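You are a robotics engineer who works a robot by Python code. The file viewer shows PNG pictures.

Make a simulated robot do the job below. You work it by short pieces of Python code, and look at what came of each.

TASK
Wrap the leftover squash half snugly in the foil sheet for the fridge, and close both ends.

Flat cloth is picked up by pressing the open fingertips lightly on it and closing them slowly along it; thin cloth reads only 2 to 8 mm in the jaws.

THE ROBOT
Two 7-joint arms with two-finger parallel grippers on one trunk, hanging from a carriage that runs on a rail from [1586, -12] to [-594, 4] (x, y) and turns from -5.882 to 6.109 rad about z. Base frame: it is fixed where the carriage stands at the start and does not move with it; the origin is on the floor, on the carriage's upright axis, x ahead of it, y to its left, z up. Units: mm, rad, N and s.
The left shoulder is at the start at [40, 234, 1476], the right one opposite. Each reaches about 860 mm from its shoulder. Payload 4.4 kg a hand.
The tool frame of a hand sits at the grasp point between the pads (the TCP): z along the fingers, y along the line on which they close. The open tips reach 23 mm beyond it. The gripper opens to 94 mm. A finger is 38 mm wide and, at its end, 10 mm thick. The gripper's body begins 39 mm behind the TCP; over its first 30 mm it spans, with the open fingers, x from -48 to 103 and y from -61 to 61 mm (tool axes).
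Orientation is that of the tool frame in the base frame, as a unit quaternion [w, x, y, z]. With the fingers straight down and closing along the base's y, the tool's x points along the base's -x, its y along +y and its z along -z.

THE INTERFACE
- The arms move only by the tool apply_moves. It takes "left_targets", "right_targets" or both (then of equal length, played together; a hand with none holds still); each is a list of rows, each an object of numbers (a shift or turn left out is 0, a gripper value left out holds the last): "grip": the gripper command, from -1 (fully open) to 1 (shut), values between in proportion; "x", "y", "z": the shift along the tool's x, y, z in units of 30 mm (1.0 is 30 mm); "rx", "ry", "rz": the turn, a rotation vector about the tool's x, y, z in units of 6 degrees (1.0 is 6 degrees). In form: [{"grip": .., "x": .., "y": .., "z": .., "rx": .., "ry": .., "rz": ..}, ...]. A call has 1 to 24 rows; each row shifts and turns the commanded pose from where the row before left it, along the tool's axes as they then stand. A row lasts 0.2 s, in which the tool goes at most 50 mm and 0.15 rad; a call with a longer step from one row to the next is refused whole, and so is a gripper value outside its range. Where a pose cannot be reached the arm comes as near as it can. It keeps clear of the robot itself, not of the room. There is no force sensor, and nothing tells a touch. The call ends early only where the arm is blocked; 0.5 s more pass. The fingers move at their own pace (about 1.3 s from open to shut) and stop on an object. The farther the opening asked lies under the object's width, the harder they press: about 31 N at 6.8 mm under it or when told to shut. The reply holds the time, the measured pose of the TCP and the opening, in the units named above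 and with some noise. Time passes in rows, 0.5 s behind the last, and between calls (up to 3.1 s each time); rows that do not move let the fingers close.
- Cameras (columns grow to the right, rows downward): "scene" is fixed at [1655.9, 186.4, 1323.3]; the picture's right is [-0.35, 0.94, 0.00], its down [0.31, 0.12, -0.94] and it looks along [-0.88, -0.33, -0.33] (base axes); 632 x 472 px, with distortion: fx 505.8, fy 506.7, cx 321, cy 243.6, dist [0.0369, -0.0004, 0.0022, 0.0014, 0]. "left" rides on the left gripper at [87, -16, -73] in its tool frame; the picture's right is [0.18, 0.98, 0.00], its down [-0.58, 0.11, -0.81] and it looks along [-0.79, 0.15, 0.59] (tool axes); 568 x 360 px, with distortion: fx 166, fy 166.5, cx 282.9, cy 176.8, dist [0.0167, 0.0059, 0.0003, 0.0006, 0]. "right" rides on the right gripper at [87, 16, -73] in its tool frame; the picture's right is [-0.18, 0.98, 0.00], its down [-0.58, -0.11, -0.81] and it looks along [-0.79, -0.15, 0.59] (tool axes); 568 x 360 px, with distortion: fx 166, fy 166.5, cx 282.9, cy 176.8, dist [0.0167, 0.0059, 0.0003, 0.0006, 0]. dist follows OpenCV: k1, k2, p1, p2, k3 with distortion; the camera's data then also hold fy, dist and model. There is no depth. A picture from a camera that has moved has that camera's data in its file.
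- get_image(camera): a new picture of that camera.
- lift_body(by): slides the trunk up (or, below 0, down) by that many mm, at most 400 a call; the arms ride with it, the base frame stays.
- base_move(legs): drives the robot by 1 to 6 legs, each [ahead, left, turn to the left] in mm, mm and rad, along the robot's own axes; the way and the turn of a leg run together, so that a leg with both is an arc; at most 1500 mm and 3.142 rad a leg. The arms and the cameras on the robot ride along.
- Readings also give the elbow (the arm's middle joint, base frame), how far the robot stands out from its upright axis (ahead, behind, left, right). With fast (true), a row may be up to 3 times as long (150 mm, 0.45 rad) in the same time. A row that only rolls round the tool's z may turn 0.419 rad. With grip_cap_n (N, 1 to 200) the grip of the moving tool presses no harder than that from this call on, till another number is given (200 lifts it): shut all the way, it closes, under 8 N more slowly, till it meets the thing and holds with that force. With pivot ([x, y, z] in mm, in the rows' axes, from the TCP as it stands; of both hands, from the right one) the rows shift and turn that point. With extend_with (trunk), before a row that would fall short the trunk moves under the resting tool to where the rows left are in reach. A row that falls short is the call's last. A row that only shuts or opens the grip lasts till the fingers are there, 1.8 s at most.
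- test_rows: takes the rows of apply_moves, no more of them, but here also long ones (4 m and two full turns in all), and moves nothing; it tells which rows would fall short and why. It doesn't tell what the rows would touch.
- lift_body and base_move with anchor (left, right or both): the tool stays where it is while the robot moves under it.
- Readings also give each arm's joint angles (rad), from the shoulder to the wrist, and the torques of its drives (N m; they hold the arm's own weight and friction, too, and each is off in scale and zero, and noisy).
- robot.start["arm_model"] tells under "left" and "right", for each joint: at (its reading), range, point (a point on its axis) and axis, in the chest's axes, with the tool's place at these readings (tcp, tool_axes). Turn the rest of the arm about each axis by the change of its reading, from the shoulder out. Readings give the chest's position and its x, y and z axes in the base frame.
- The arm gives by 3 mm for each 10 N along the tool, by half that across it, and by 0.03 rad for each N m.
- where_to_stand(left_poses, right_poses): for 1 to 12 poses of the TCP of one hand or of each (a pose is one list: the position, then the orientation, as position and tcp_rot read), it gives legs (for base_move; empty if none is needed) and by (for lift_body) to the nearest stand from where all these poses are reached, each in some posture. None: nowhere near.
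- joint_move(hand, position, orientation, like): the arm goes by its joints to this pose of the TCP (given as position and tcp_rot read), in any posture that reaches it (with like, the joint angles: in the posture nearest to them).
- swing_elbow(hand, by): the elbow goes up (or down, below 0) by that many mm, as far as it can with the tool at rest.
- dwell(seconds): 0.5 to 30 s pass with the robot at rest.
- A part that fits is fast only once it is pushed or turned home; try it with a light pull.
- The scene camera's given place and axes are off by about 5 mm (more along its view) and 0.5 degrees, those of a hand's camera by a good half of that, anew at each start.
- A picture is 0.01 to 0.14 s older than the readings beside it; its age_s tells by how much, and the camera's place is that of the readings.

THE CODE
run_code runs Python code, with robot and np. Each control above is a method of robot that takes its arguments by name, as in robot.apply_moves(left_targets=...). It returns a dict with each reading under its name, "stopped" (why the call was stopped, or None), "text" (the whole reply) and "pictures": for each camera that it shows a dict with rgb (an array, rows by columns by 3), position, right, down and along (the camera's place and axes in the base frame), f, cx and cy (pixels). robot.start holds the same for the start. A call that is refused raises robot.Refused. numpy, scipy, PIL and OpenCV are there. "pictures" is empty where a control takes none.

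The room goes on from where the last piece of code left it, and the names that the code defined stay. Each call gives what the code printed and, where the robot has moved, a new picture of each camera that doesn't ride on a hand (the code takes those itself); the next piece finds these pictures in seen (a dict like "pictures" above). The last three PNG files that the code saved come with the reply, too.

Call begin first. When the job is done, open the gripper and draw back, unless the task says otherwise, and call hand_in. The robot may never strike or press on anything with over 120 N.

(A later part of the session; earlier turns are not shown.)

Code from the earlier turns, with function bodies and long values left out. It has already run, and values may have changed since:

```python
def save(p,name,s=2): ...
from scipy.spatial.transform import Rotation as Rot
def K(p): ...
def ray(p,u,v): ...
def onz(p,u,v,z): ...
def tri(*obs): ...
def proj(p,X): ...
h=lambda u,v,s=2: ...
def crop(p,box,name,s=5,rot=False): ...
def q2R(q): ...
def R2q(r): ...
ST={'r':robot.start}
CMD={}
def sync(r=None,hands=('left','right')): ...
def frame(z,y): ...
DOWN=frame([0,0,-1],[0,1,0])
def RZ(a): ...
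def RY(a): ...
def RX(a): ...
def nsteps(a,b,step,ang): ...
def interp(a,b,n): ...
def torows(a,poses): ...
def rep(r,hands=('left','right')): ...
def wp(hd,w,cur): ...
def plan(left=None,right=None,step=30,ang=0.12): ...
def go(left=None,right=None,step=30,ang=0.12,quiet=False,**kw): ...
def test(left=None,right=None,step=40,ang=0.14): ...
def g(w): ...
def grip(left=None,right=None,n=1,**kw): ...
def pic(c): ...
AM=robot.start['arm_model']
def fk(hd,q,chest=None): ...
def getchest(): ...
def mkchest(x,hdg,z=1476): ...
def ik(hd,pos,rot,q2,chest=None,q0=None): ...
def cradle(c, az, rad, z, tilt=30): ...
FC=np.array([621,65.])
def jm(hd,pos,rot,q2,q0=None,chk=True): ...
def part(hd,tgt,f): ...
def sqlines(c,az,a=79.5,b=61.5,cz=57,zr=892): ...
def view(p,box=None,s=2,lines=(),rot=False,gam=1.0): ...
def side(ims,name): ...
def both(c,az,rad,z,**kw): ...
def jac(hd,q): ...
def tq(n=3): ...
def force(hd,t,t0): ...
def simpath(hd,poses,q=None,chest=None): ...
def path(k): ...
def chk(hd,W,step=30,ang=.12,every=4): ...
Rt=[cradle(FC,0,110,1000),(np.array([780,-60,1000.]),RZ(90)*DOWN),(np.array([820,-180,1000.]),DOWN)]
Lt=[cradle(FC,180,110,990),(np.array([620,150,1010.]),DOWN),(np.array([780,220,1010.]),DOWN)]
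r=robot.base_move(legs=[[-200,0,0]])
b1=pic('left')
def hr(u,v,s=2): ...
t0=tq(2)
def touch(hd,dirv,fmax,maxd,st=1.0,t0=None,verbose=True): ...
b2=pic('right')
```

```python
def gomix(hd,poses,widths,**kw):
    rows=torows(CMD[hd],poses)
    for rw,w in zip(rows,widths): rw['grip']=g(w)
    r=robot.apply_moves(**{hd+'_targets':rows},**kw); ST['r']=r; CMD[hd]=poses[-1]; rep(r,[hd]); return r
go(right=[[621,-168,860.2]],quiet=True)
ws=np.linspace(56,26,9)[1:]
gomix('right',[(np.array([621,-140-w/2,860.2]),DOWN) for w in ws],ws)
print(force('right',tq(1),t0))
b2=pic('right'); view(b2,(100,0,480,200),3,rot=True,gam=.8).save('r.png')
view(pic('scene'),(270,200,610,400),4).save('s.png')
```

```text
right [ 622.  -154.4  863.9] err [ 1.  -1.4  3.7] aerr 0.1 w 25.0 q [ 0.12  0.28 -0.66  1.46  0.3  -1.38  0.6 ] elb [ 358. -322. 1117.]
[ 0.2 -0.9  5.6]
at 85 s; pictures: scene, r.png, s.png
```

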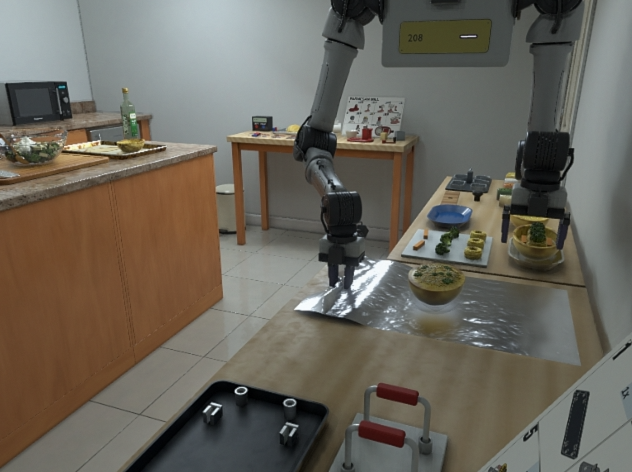

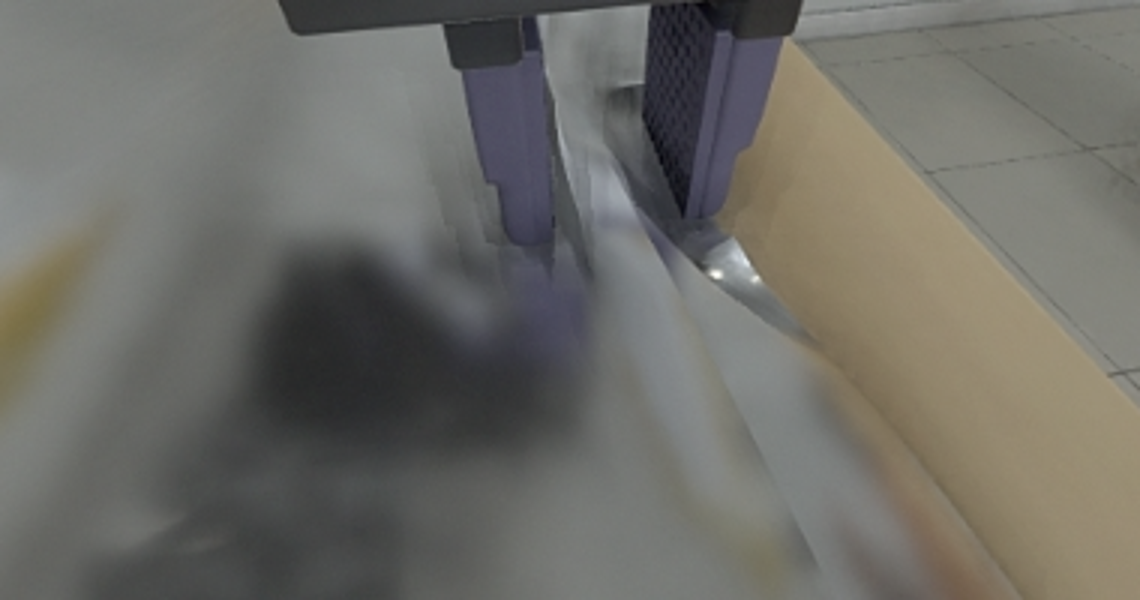

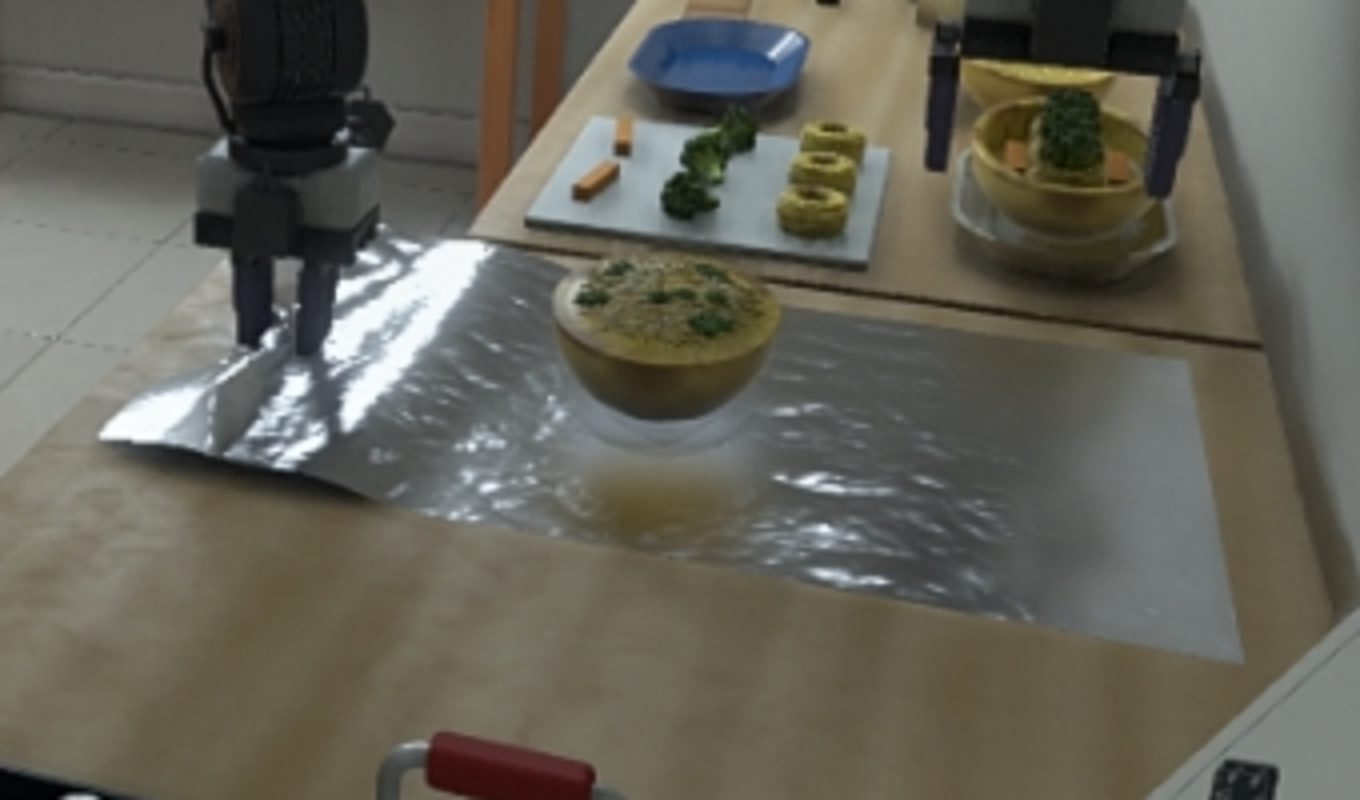

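```python
ws=np.linspace(26,0,8)[1:]
gomix('right',[(np.array([621,-140-w/2,860.6]),DOWN) for w in ws],ws)
grip(right=0)
go(right=[[621,-138,870],[621,-132,900]],step=6)
print(force('right',tq(1),t0))
b2=pic('right'); view(b2,(100,0,480,200),3,rot=True,gam=.8).save('r.png')
view(pic('scene'),(270,200,610,400),4).save('s.png')
```

```text
right [ 621.2 -140.9  863.5] err [ 0.2 -0.9  2.9] aerr 0.3 w 1.8 q [ 0.12  0.26 -0.67  1.45  0.28 -1.39  0.62] elb [ 356. -313. 1112.]
right [ 621.2 -141.   863.5] err [ 0.2 -1.   2.9] aerr 0.3 w 1.8 q [ 0.12  0.26 -0.67  1.45  0.28 -1.39  0.62] elb [ 356. -313. 1112.]
right [ 619.6 -131.2  901.1] err [-1.4  0.8  1.1] aerr 0.3 w 1.8 q [ 0.11  0.27 -0.66  1.58  0.28 -1.5   0.64] elb [ 355. -318. 1116.]
[-0.2 -1.5 -1.1]
at 90 s; pictures: scene, r.png, s.png
```

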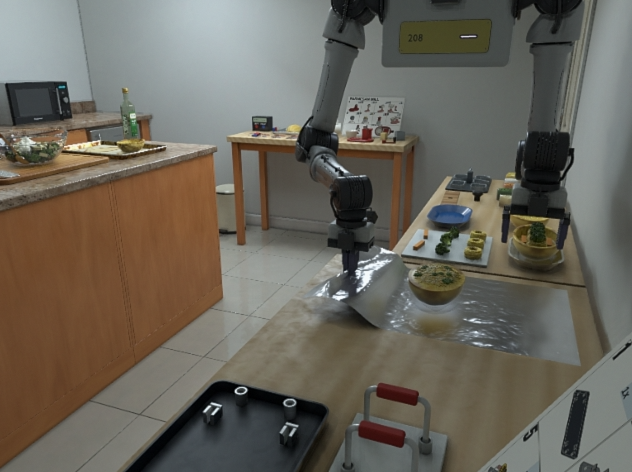

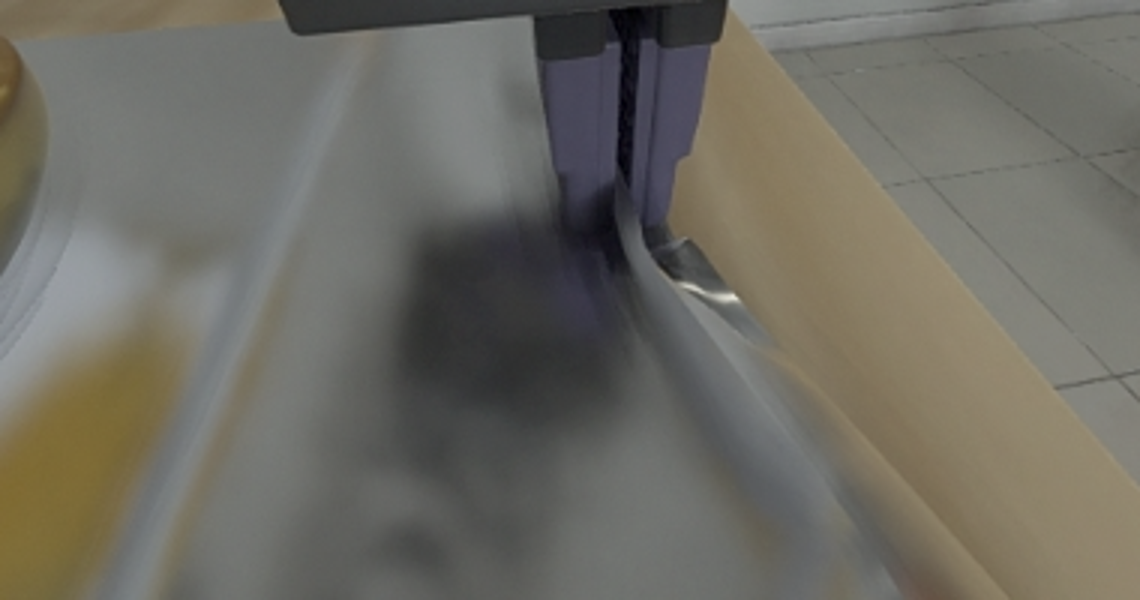

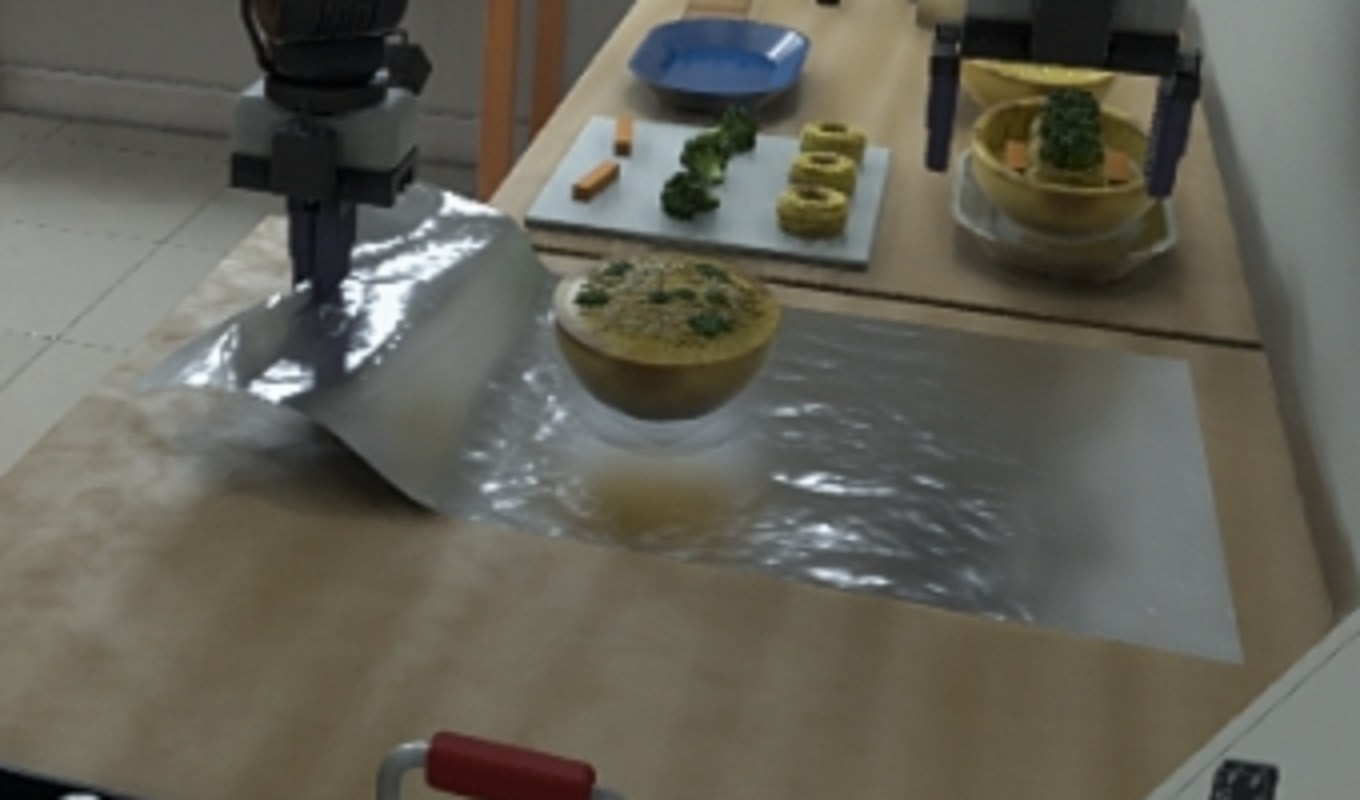

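```python
def tiltY(a): # fingers lean so that the wrist goes toward +y by a degrees
    return RX(-a)*DOWN
def tip(y,z,a,x=621,d=23):
    Rm=tiltY(a); return (np.array([x,y,z],float)-Rm.apply([0,0,d]),Rm)
print(tiltY(30).apply([0,0,1]))
W=[tip(25-161*np.cos(np.radians(t)),839+161*np.sin(np.radians(t)),a) for t,a in ((16,14),(22,22),(30,30),(40,40),(50,50))]
chk('right',W); test(right=W)
go(right=W[:3],step=8,ang=.06)
view(pic('scene'),(270,160,610,400),3).save('s1.png')
go(right=W[3:],step=8,ang=.06)
view(pic('scene'),(270,160,610,400),3).save('s.png')
b1=pic('left'); view(b1,None,2,rot=True,gam=.8).save('l.png')
```

```text
[ 0.        -0.5       -0.8660254]
right n 11 max elb y -202.0 max wrist y 63.0 min margin [ 1.29  0.38  1.53  0.95  2.61 -0.21  2.18] end [ 0.36 -0.02 -1.04  1.3  -0.25 -2.21  0.82] [ 437. -202. 1131.]
right every row is in reach
right [ 621.7 -103.1  941.1] err [ 0.7 -0.2  1.7] aerr 0.1 w 1.8 q [ 0.26  0.14 -0.9   1.49 -0.07 -1.94  0.8 ] elb [ 404. -260. 1120.]
right [622.3 -60.6 978.6] err [1.3 0.3 1.5] aerr 0.1 w 1.8 q [ 1.1  -0.06 -2.2   1.3   1.24 -1.79  1.64] elb [ 612. -189. 1290.]
at 98 s; pictures: scene, s1.png, s.png, l.png
```

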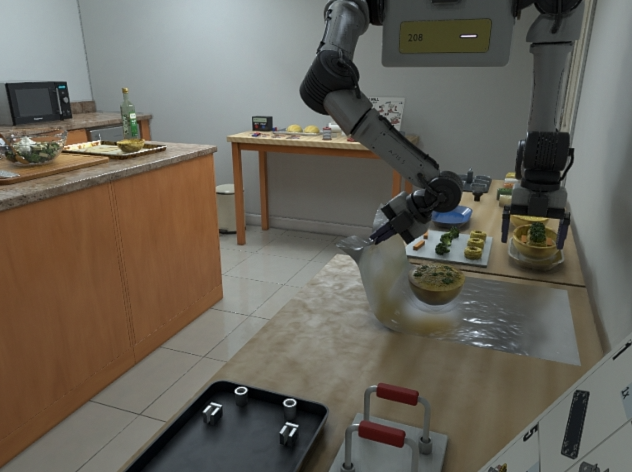

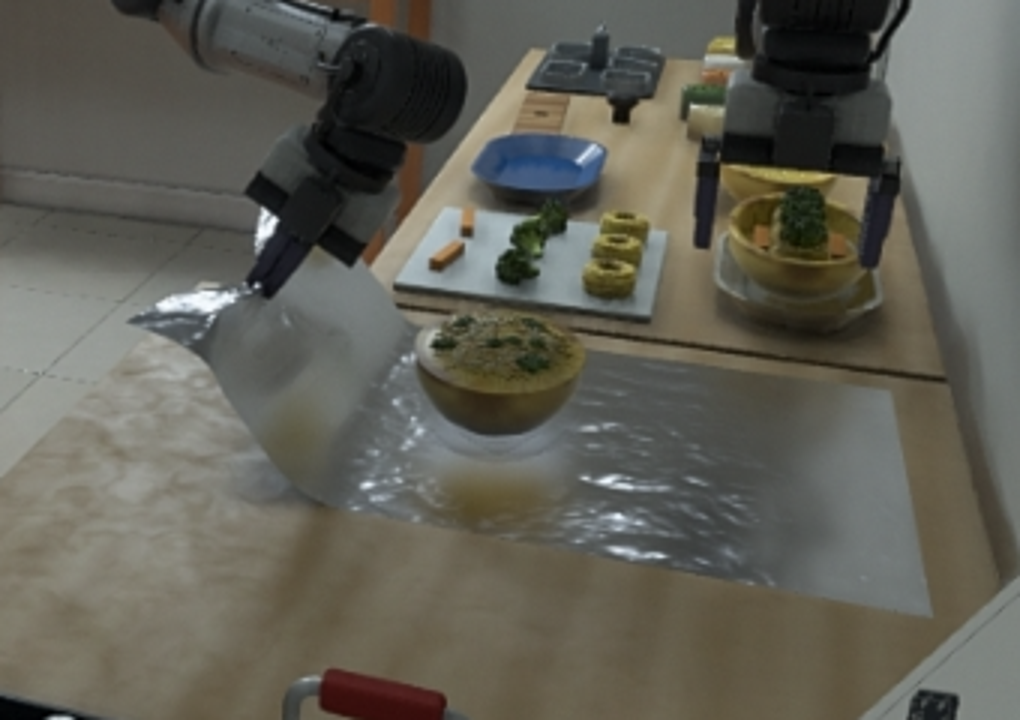

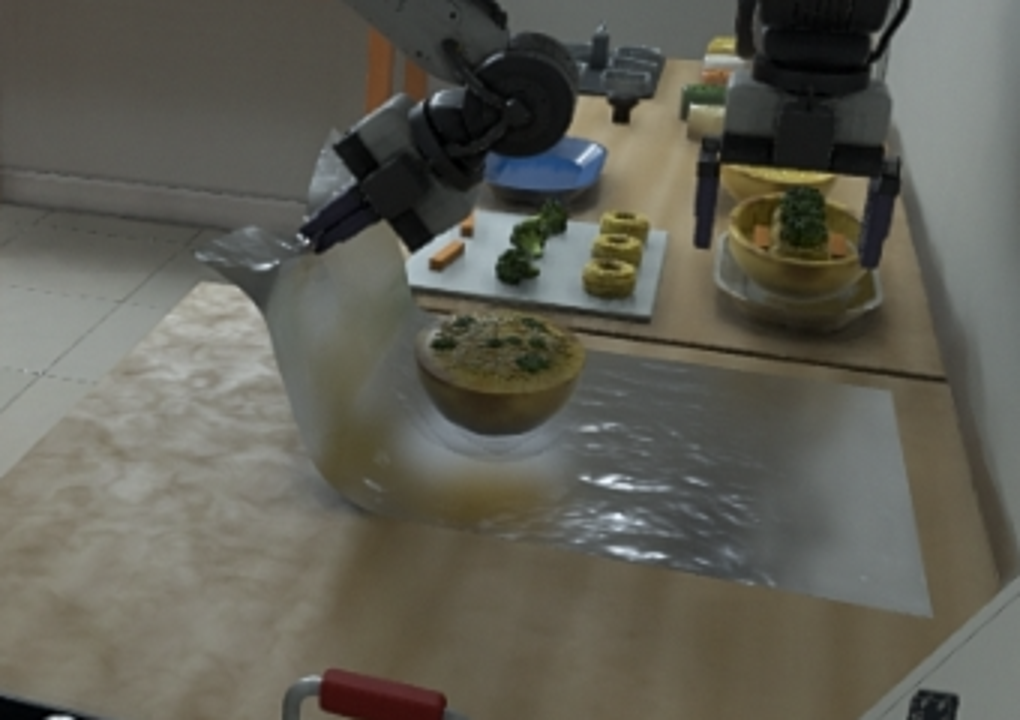

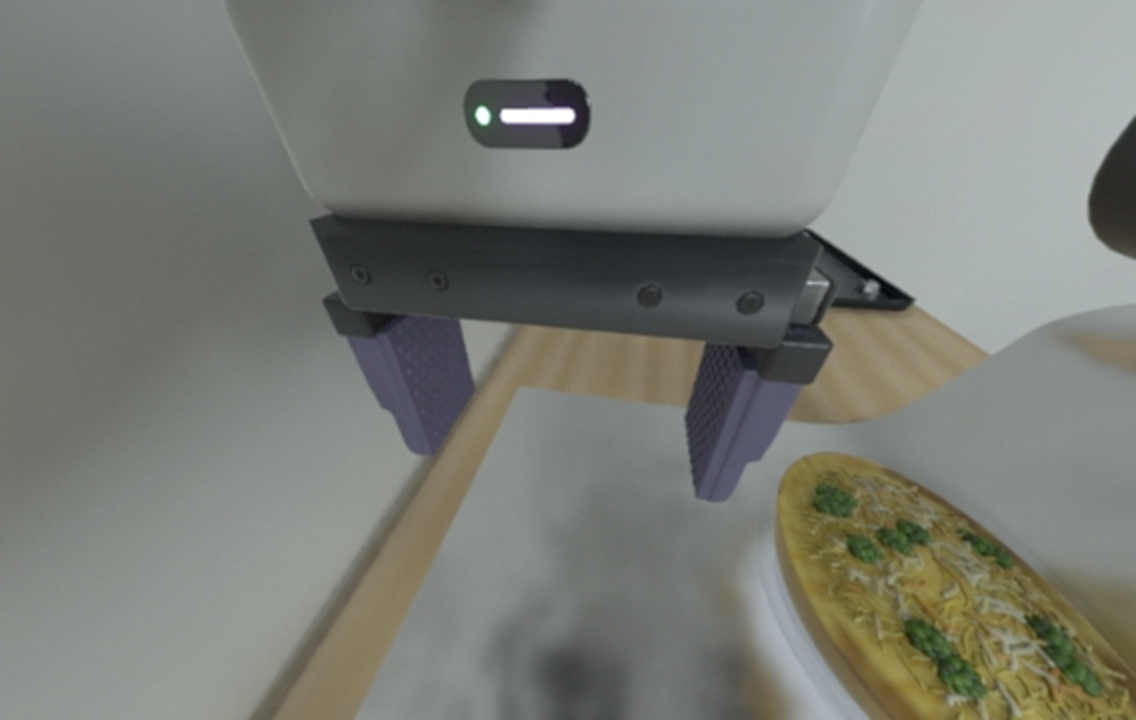

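```python
grip(right=30,n=3)
p,Rm=CMD['right']
go(right=[(p-Rm.apply([0,0,45]),Rm)],step=10)
go(right=[([621,-60,1060],tiltY(20))],step=20)
view(pic('scene'),(270,160,610,400),3).save('s.png')
b2=pic('right'); view(b2,None,2,rot=True,gam=.8).save('r.png')
```

```text
right [621.8 -60.7 978.2] err [0.8 0.2 1.1] aerr 0.1 w 30.0 q [ 1.1  -0.06 -2.2   1.3   1.24 -1.79  1.64] elb [ 610. -188. 1290.]
right [ 620.4  -24.9 1007.1] err [-0.6  1.5  1.1] aerr 0.1 w 30.0 q [ 1.12 -0.11 -2.15  1.31  1.28 -1.86  1.65] elb [ 616. -167. 1301.]
right [ 621.6  -58.4 1060. ] err [0.6 1.6 0. ] aerr 0.4 w 30.0 q [ 1.25  0.25 -1.99  1.81  1.17 -1.53  1.71] elb [ 636. -306. 1348.]
at 103 s; pictures: scene, s.png, r.png
```

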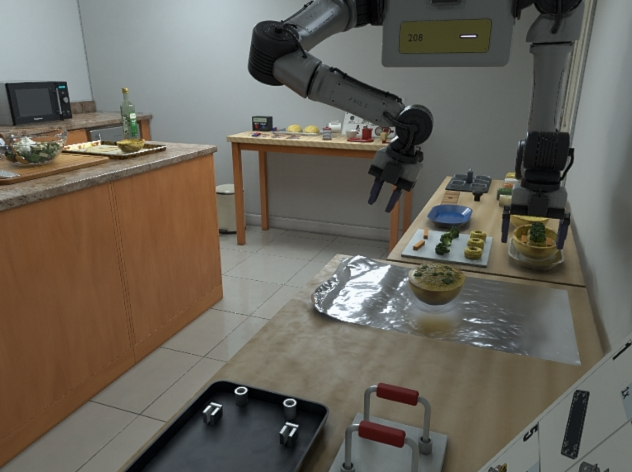

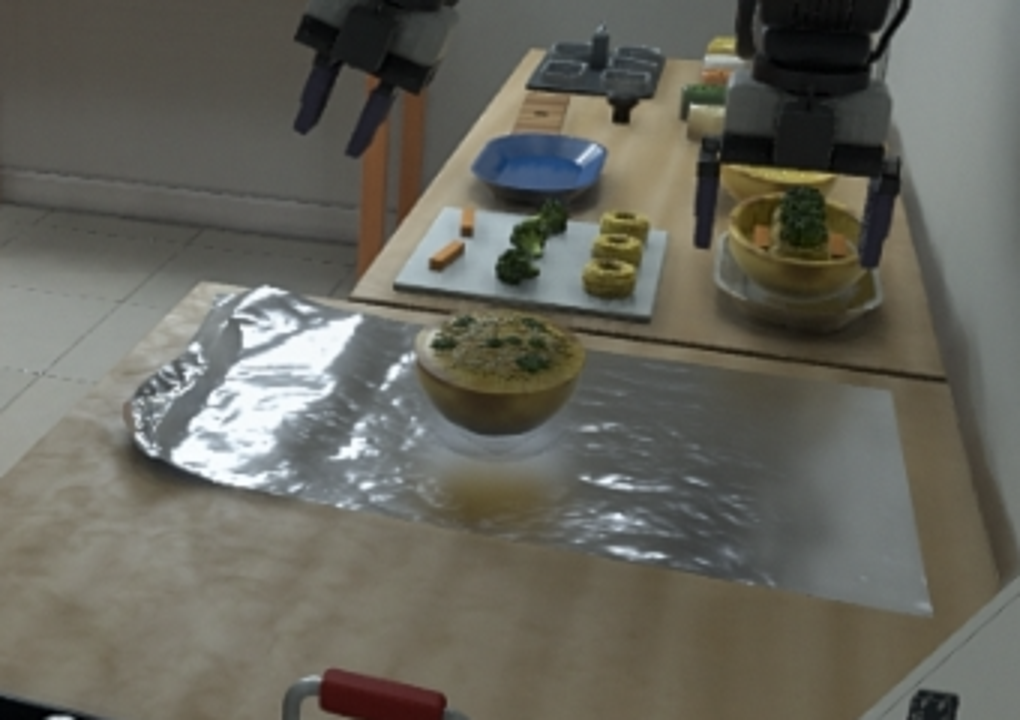

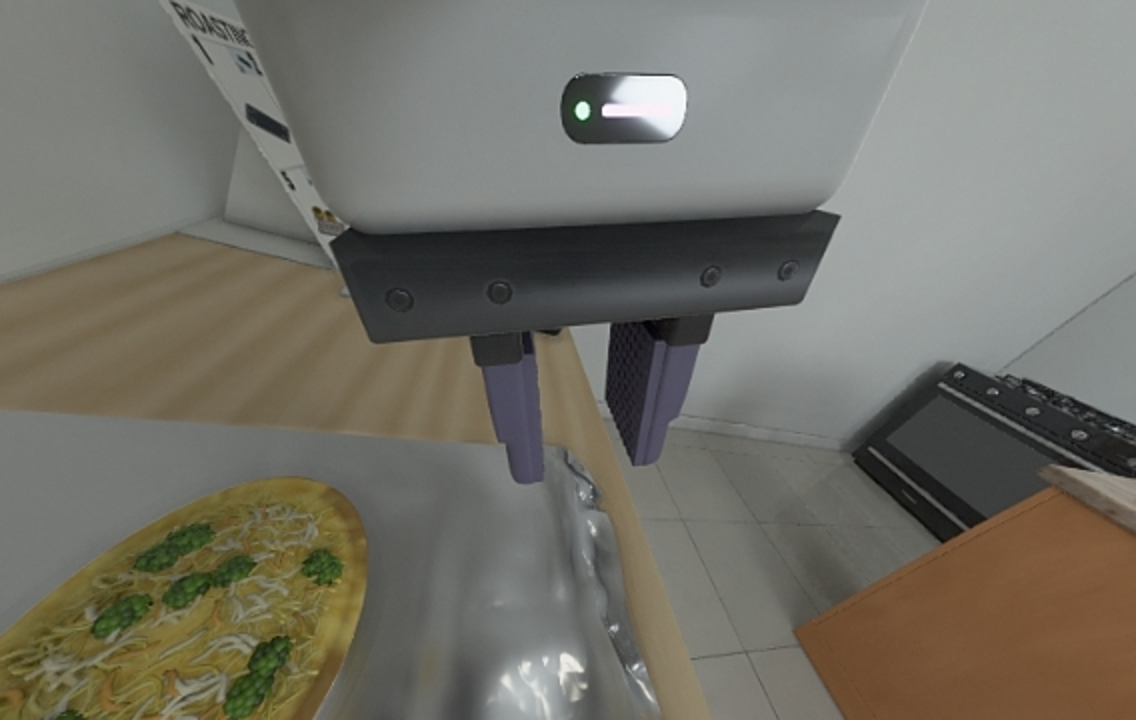

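```python
W=[([621,-190,1020],DOWN),([560,-200,925],RY(-15)*DOWN)]
chk('right',W)
go(right=W,step=25)
c1=pic('right'); view(c1,(100,0,480,220),3,rot=True,gam=.8).save('r.png')
W=[([640,-170,925],DOWN)]
go(right=W,step=25)
c2=pic('right'); view(c2,(100,0,480,220),3,rot=True,gam=.8).save('r2.png')
c3=pic('scene'); view(c3,(290,240,420,340),8).save('s.png')
```

```text
right n 9 max elb y -337.0 max wrist y -41.0 min margin [1.72 0.75 0.48 0.55 1.75 0.56 1.2 ] end [ 0.91  0.71 -2.08  1.91  0.32 -1.04  1.8 ] [ 518. -461. 1279.]
right [ 558.4 -200.4  925.6] err [-1.6 -0.4  0.6] aerr 0.1 w 30.0 q [ 0.92  0.71 -2.09  1.92  0.32 -1.04  1.81] elb [ 522. -463. 1279.]
right [ 638.9 -167.8  927.2] err [-1.1  2.2  2.2] aerr 0.3 w 30.0 q [ 1.07  0.55 -2.07  1.63  0.97 -0.91  1.42] elb [ 574. -406. 1303.]
at 107 s; pictures: scene, r.png, r2.png, s.png
```

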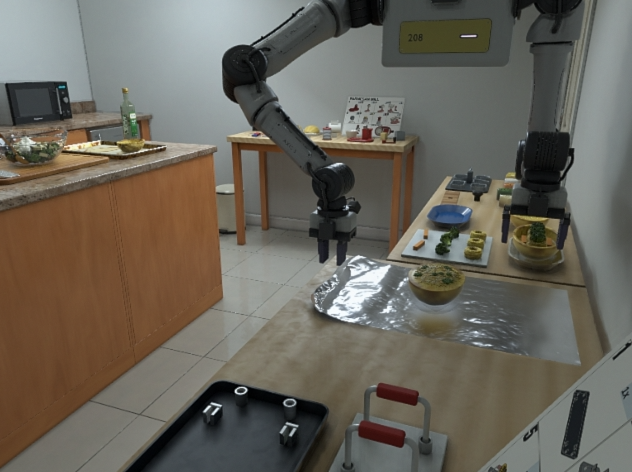

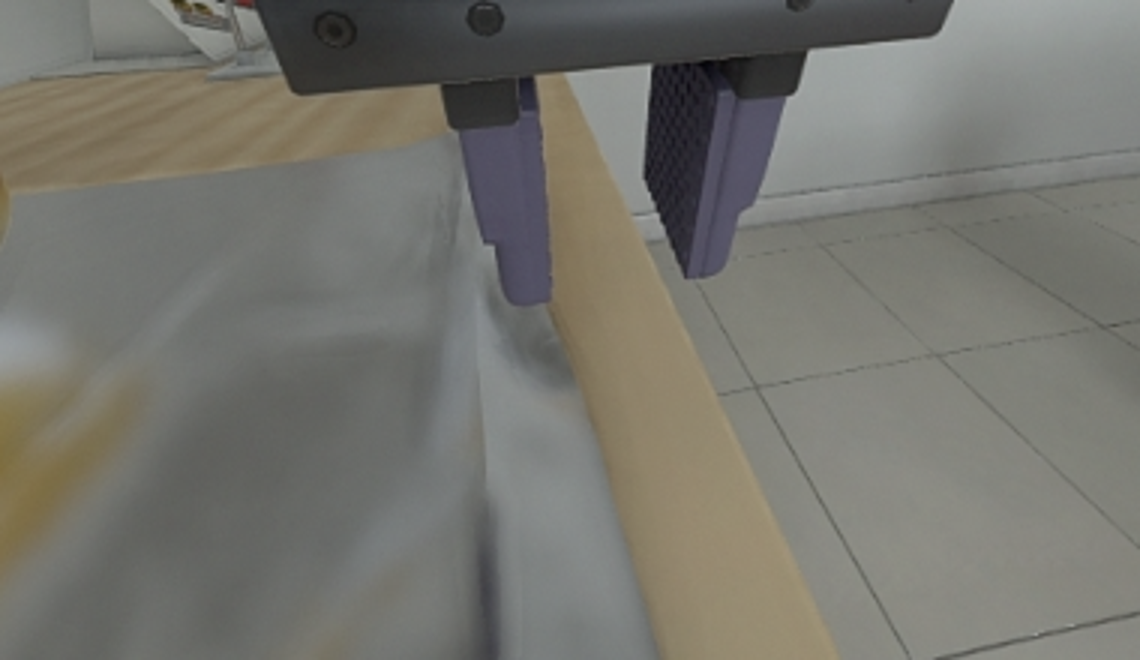

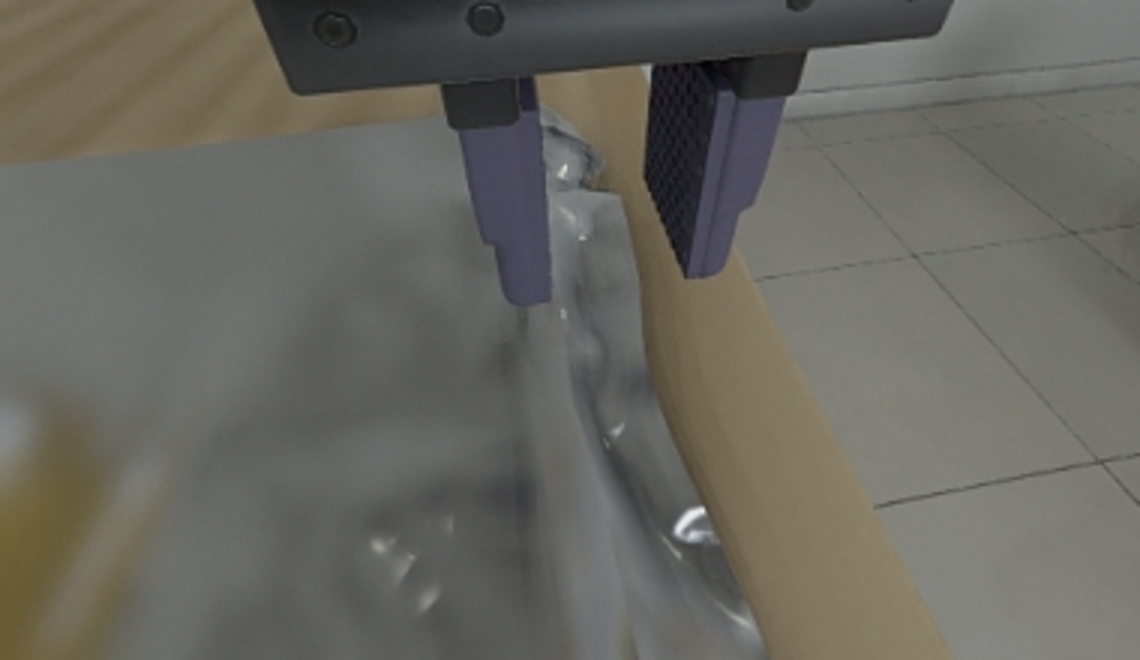

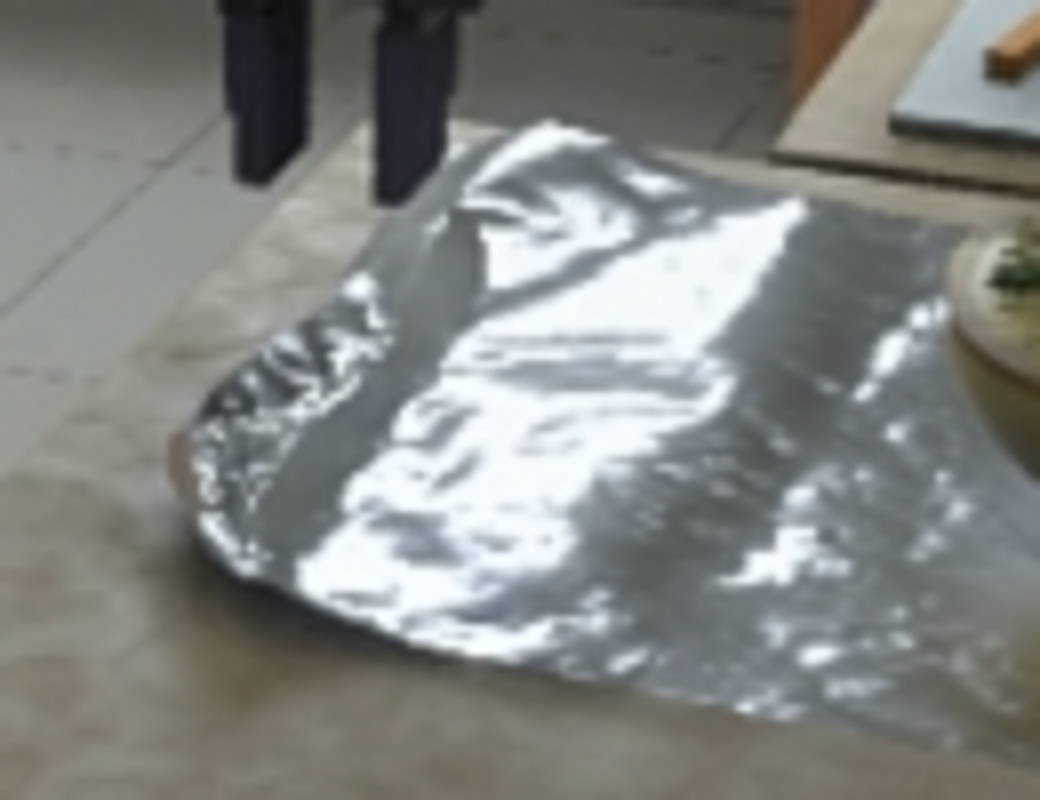

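```python
W=[([621,-260,930],tiltY(-30)),tip(-262,850,-65)]
chk('right',W); test(right=W)
go(right=W,step=25)
c1=pic('right'); view(c1,(100,0,480,220),3,gam=.8).rotate(90,expand=True).save('r.png')
```

```text
right n 11 max elb y -435.0 max wrist y -205.0 min margin [1.6  1.03 0.45 0.78 0.21 0.91 1.66] end [ 0.45  0.66 -1.32  0.82  2.66 -1.09 -0.85] [ 433. -443. 1195.]
right every row is in reach
right [ 620.8 -283.2  860.6] err [-0.2 -0.4  0.9] aerr 0.1 w 30.0 q [ 0.4   0.65 -1.19  0.83  2.54 -1.11 -0.8 ] elb [ 423. -442. 1190.]
at 110 s; pictures: scene, r.png
```

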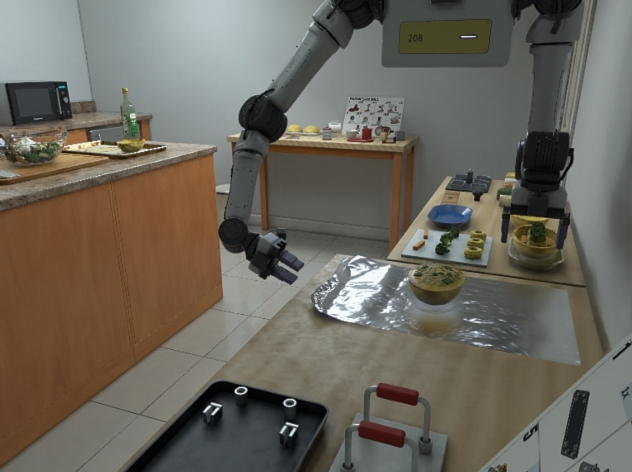

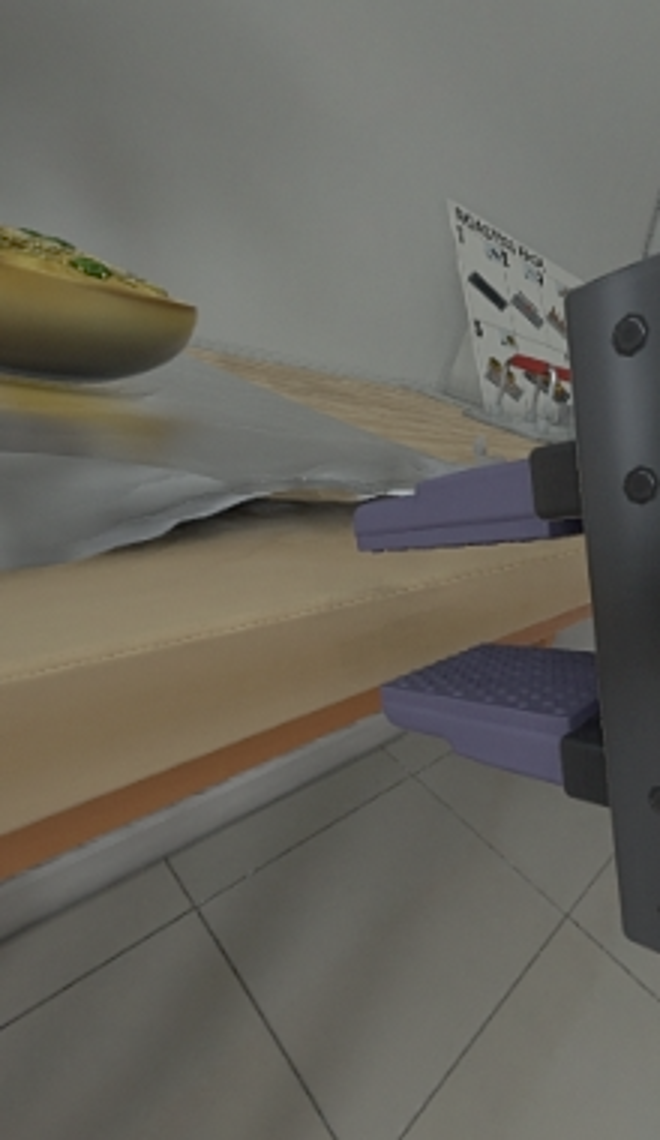

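```python
def ony(p,u,v,y):
    o,d=ray(p,u,v); return (o+d*(y-o[1])/d[1]).round(1)
def onx(p,u,v,x):
    o,d=ray(p,u,v); return (o+d*(x-o[0])/d[0]).round(1)
for x,y in ((100,553),(175,528),(230,505),(270,495),(340,497),(410,495)):
    u,v=h(1139-y,x,3); print([ony(c1,100+u,v,yy) for yy in (-200,-190)])
for (u,v) in ((622,200),(642,340),(690,480),(765,655)):
    uu,vv=h(1139-u,659-v,3); print([onz(c2,100+uu,vv,z).round() for z in (838,850)])
```

```text
[array([ 572.2, -200. ,  842.3]), array([ 574.8, -190. ,  837.8])]
[array([ 587.8, -200. ,  847.4]), array([ 591.5, -190. ,  843.2])]
[array([ 601.3, -200. ,  853.1]), array([ 606. , -190. ,  849.4])]
[array([ 612.4, -200. ,  855.7]), array([ 617.8, -190. ,  852.1])]
[array([ 635.9, -200. ,  854.3]), array([ 643. , -190. ,  850.6])]
[array([ 666.2, -200. ,  853.9]), array([ 675.5, -190. ,  850.2])]
[array([ 711., -198.,  838.]), array([ 700., -195.,  850.])]
[array([ 643., -189.,  838.]), array([ 637., -186.,  850.])]
[array([ 601., -191.,  838.]), array([ 597., -188.,  850.])]
[array([ 567., -196.,  838.]), array([ 566., -192.,  850.])]
at 110 s; pictures: none, as the robot has not moved
```

```python
R65=tiltY(-65)
go(right=[([625,-283,890],R65)],step=15,quiet=True)
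grip(right=50)
go(right=[([625,-222,890],R65),([625,-222,884],R65)],step=15)
t0=tq(2)
touch('right',[0,0,-1],2.5,12,1.5,t0)
```

```text
right [ 625.2 -282.4  890. ] err [0.2 0.6 0. ] aerr 0.2 w 49.7 q [ 0.38  0.74 -1.14  1.01  2.48 -1.05 -0.7 ] elb [ 410. -467. 1202.]
right [ 623.7 -220.8  886.4] err [-1.3  1.2  2.4] aerr 0.2 w 49.7 q [ 0.37  0.68 -1.15  1.08  2.42 -0.94 -0.63] elb [ 414. -450. 1188.]
[ 625.  -222.   882.5] [625.3, -222.2, 884.4] [ 0.5 -0.7  0.3]
[ 625. -222.  881.] [624.8, -221.0, 882.0] [ 0.1 -1.3  0.8]
[ 625.  -222.   879.5] [624.6, -223.2, 882.5] [-1.5 -0.9  3.9]
at 116 s; pictures: scene
```

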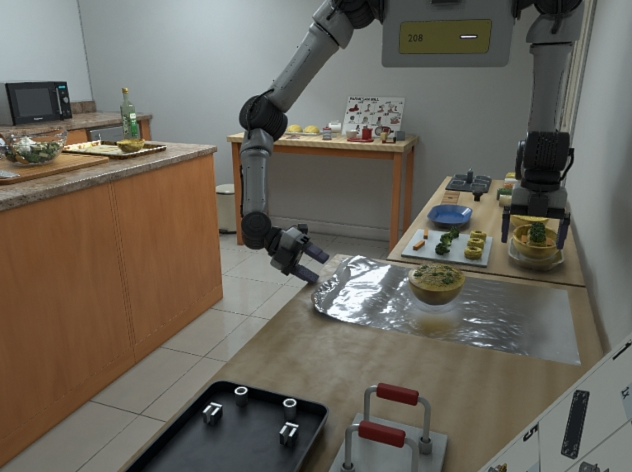

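```python
go(right=[[628,-222,882],[628,-195,882]],step=6)
c1=pic('right'); i1=view(c1,(180,20,420,200),3,gam=.8).rotate(90,expand=True)
go(right=[[628,-172,882]],step=5)
c2=pic('right'); i2=view(c2,(180,20,420,200),3,gam=.8).rotate(90,expand=True)
side([i1,i2],'a.png')
view(pic('scene'),(270,220,420,340),7).save('s.png')
```

```text
right [ 627.4 -193.8  882.2] err [-0.6  1.2  0.2] aerr 0.2 w 49.9 q [ 0.37  0.64 -1.15  1.09  2.39 -0.9  -0.6 ] elb [ 417. -437. 1184.]
right [ 627.8 -170.   883. ] err [-0.2  2.   1. ] aerr 0.2 w 49.9 q [ 0.37  0.61 -1.16  1.11  2.36 -0.86 -0.56] elb [ 420. -426. 1172.]
at 119 s; pictures: scene, a.png, s.png
```

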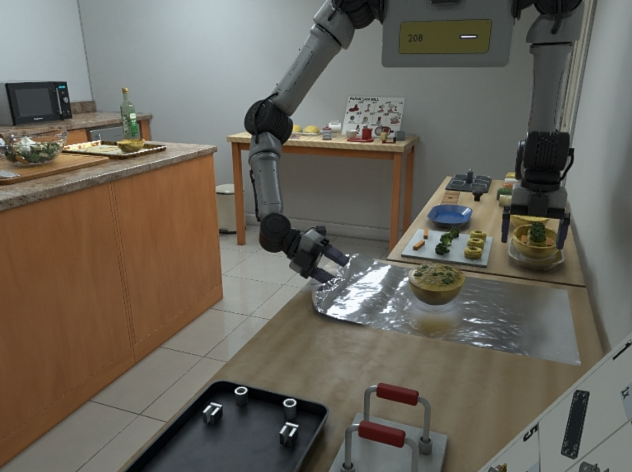

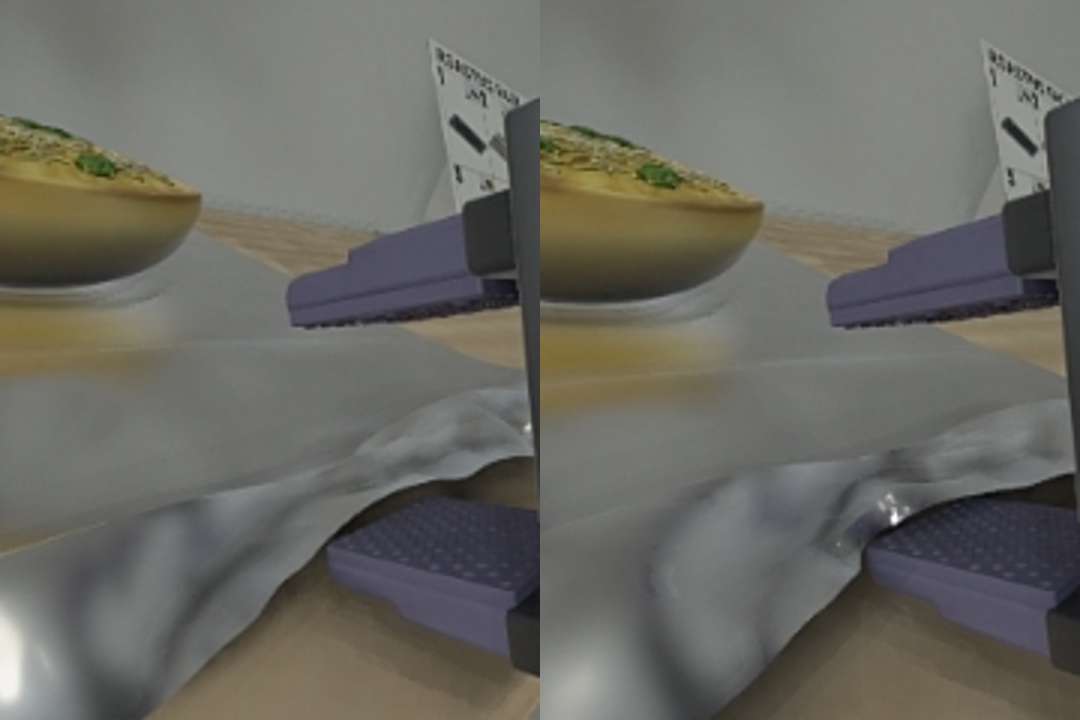

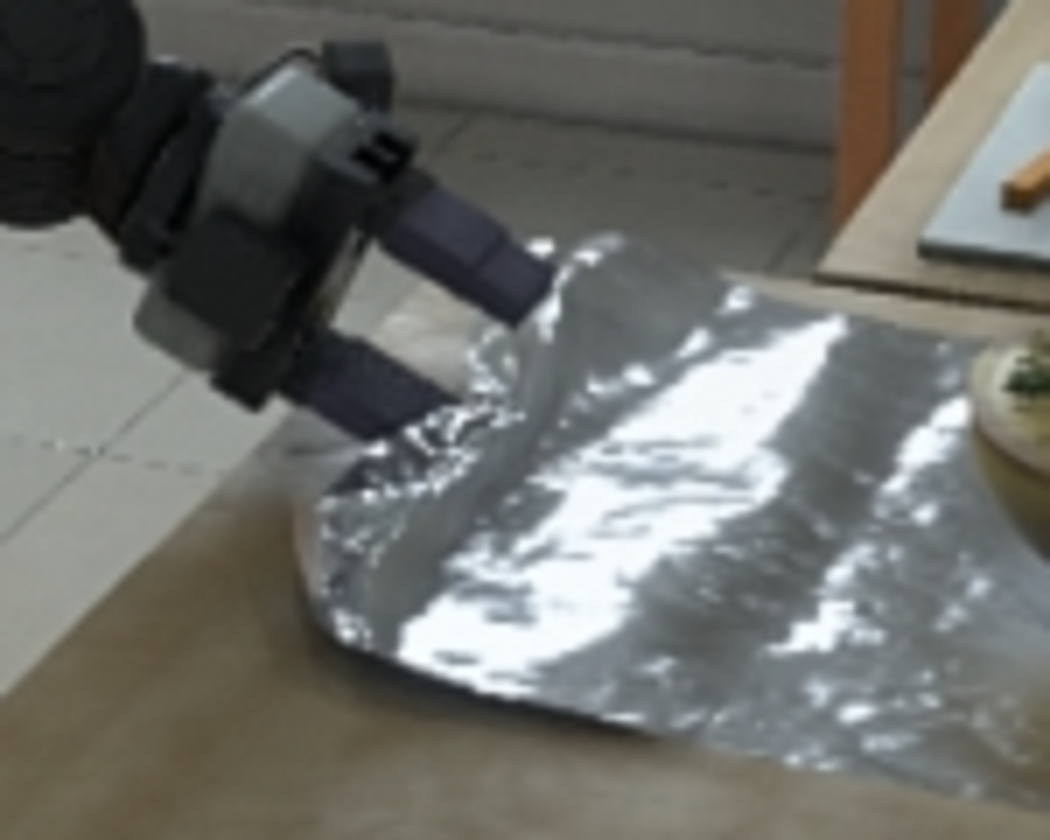

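```python
go(right=[[628,-200,882],[652,-200,881.5]],step=8,quiet=True)
c1=pic('right'); i1=view(c1,(180,20,420,200),3,gam=.8).rotate(90,expand=True)
go(right=[[652,-172,881.5]],step=5)
c2=pic('right'); i2=view(c2,(180,20,420,200),3,gam=.8).rotate(90,expand=True)
side([i1,i2],'a.png')
```

```text
right [ 651.7 -171.2  882.9] err [-0.3  0.8  1.4] aerr 0.2 w 49.9 q [ 0.42  0.57 -1.15  1.02  2.36 -0.91 -0.56] elb [ 433. -412. 1179.]
at 125 s; pictures: scene, a.png
```

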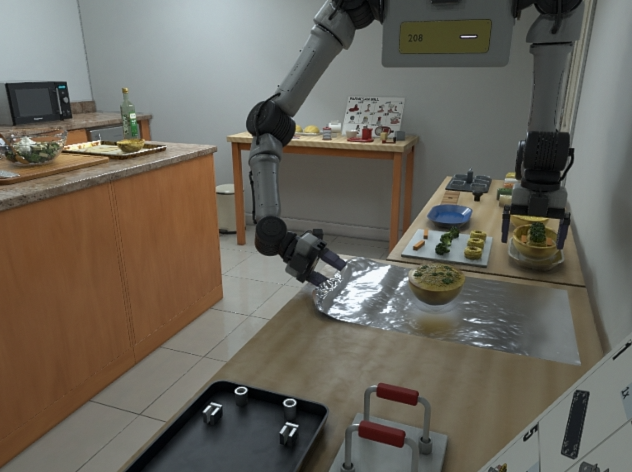

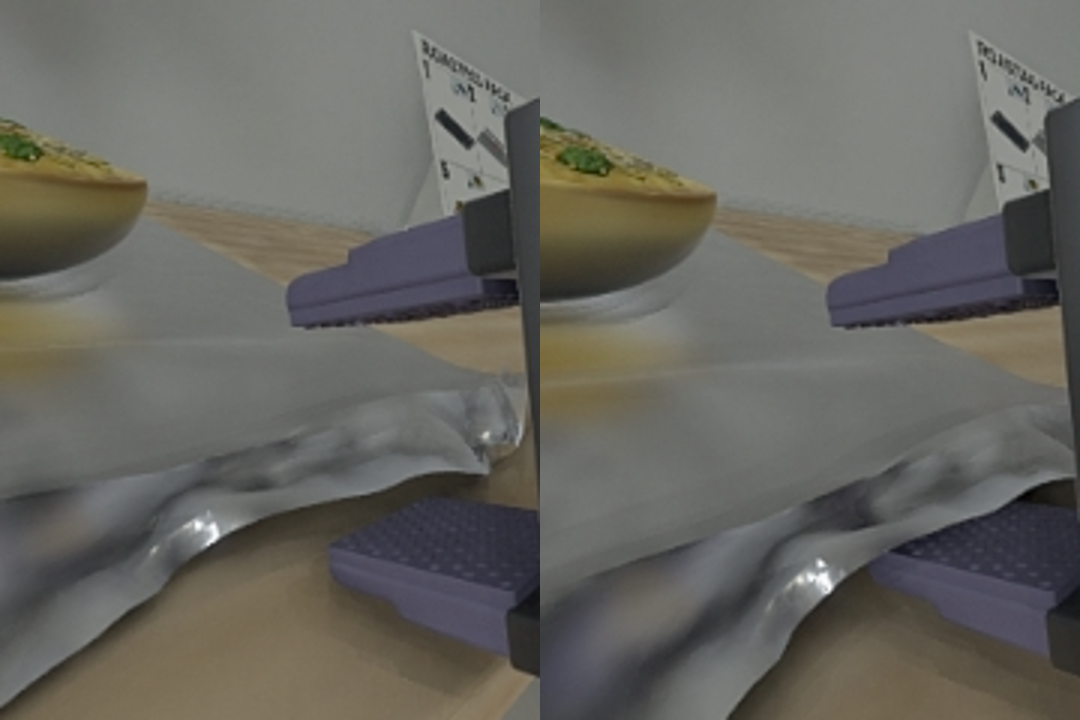

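```python
go(right=[[652,-160,885],[650,-152,893]],step=5,quiet=True)
c1=pic('right'); i1=view(c1,(180,20,420,200),3,gam=.8).rotate(90,expand=True)
go(right=[[623,-148,898]],step=5)
c2=pic('right'); i2=view(c2,(180,20,420,200),3,gam=.8).rotate(90,expand=True)
side([i1,i2],'a.png')
view(pic('scene'),(270,220,420,340),7).save('s.png')
```

```text
right [ 623.4 -147.5  898.6] err [0.4 0.5 0.6] aerr 0.3 w 49.9 q [ 0.38  0.63 -1.19  1.22  2.33 -0.78 -0.49] elb [ 422. -433. 1182.]
at 128 s; pictures: scene, a.png, s.png
```

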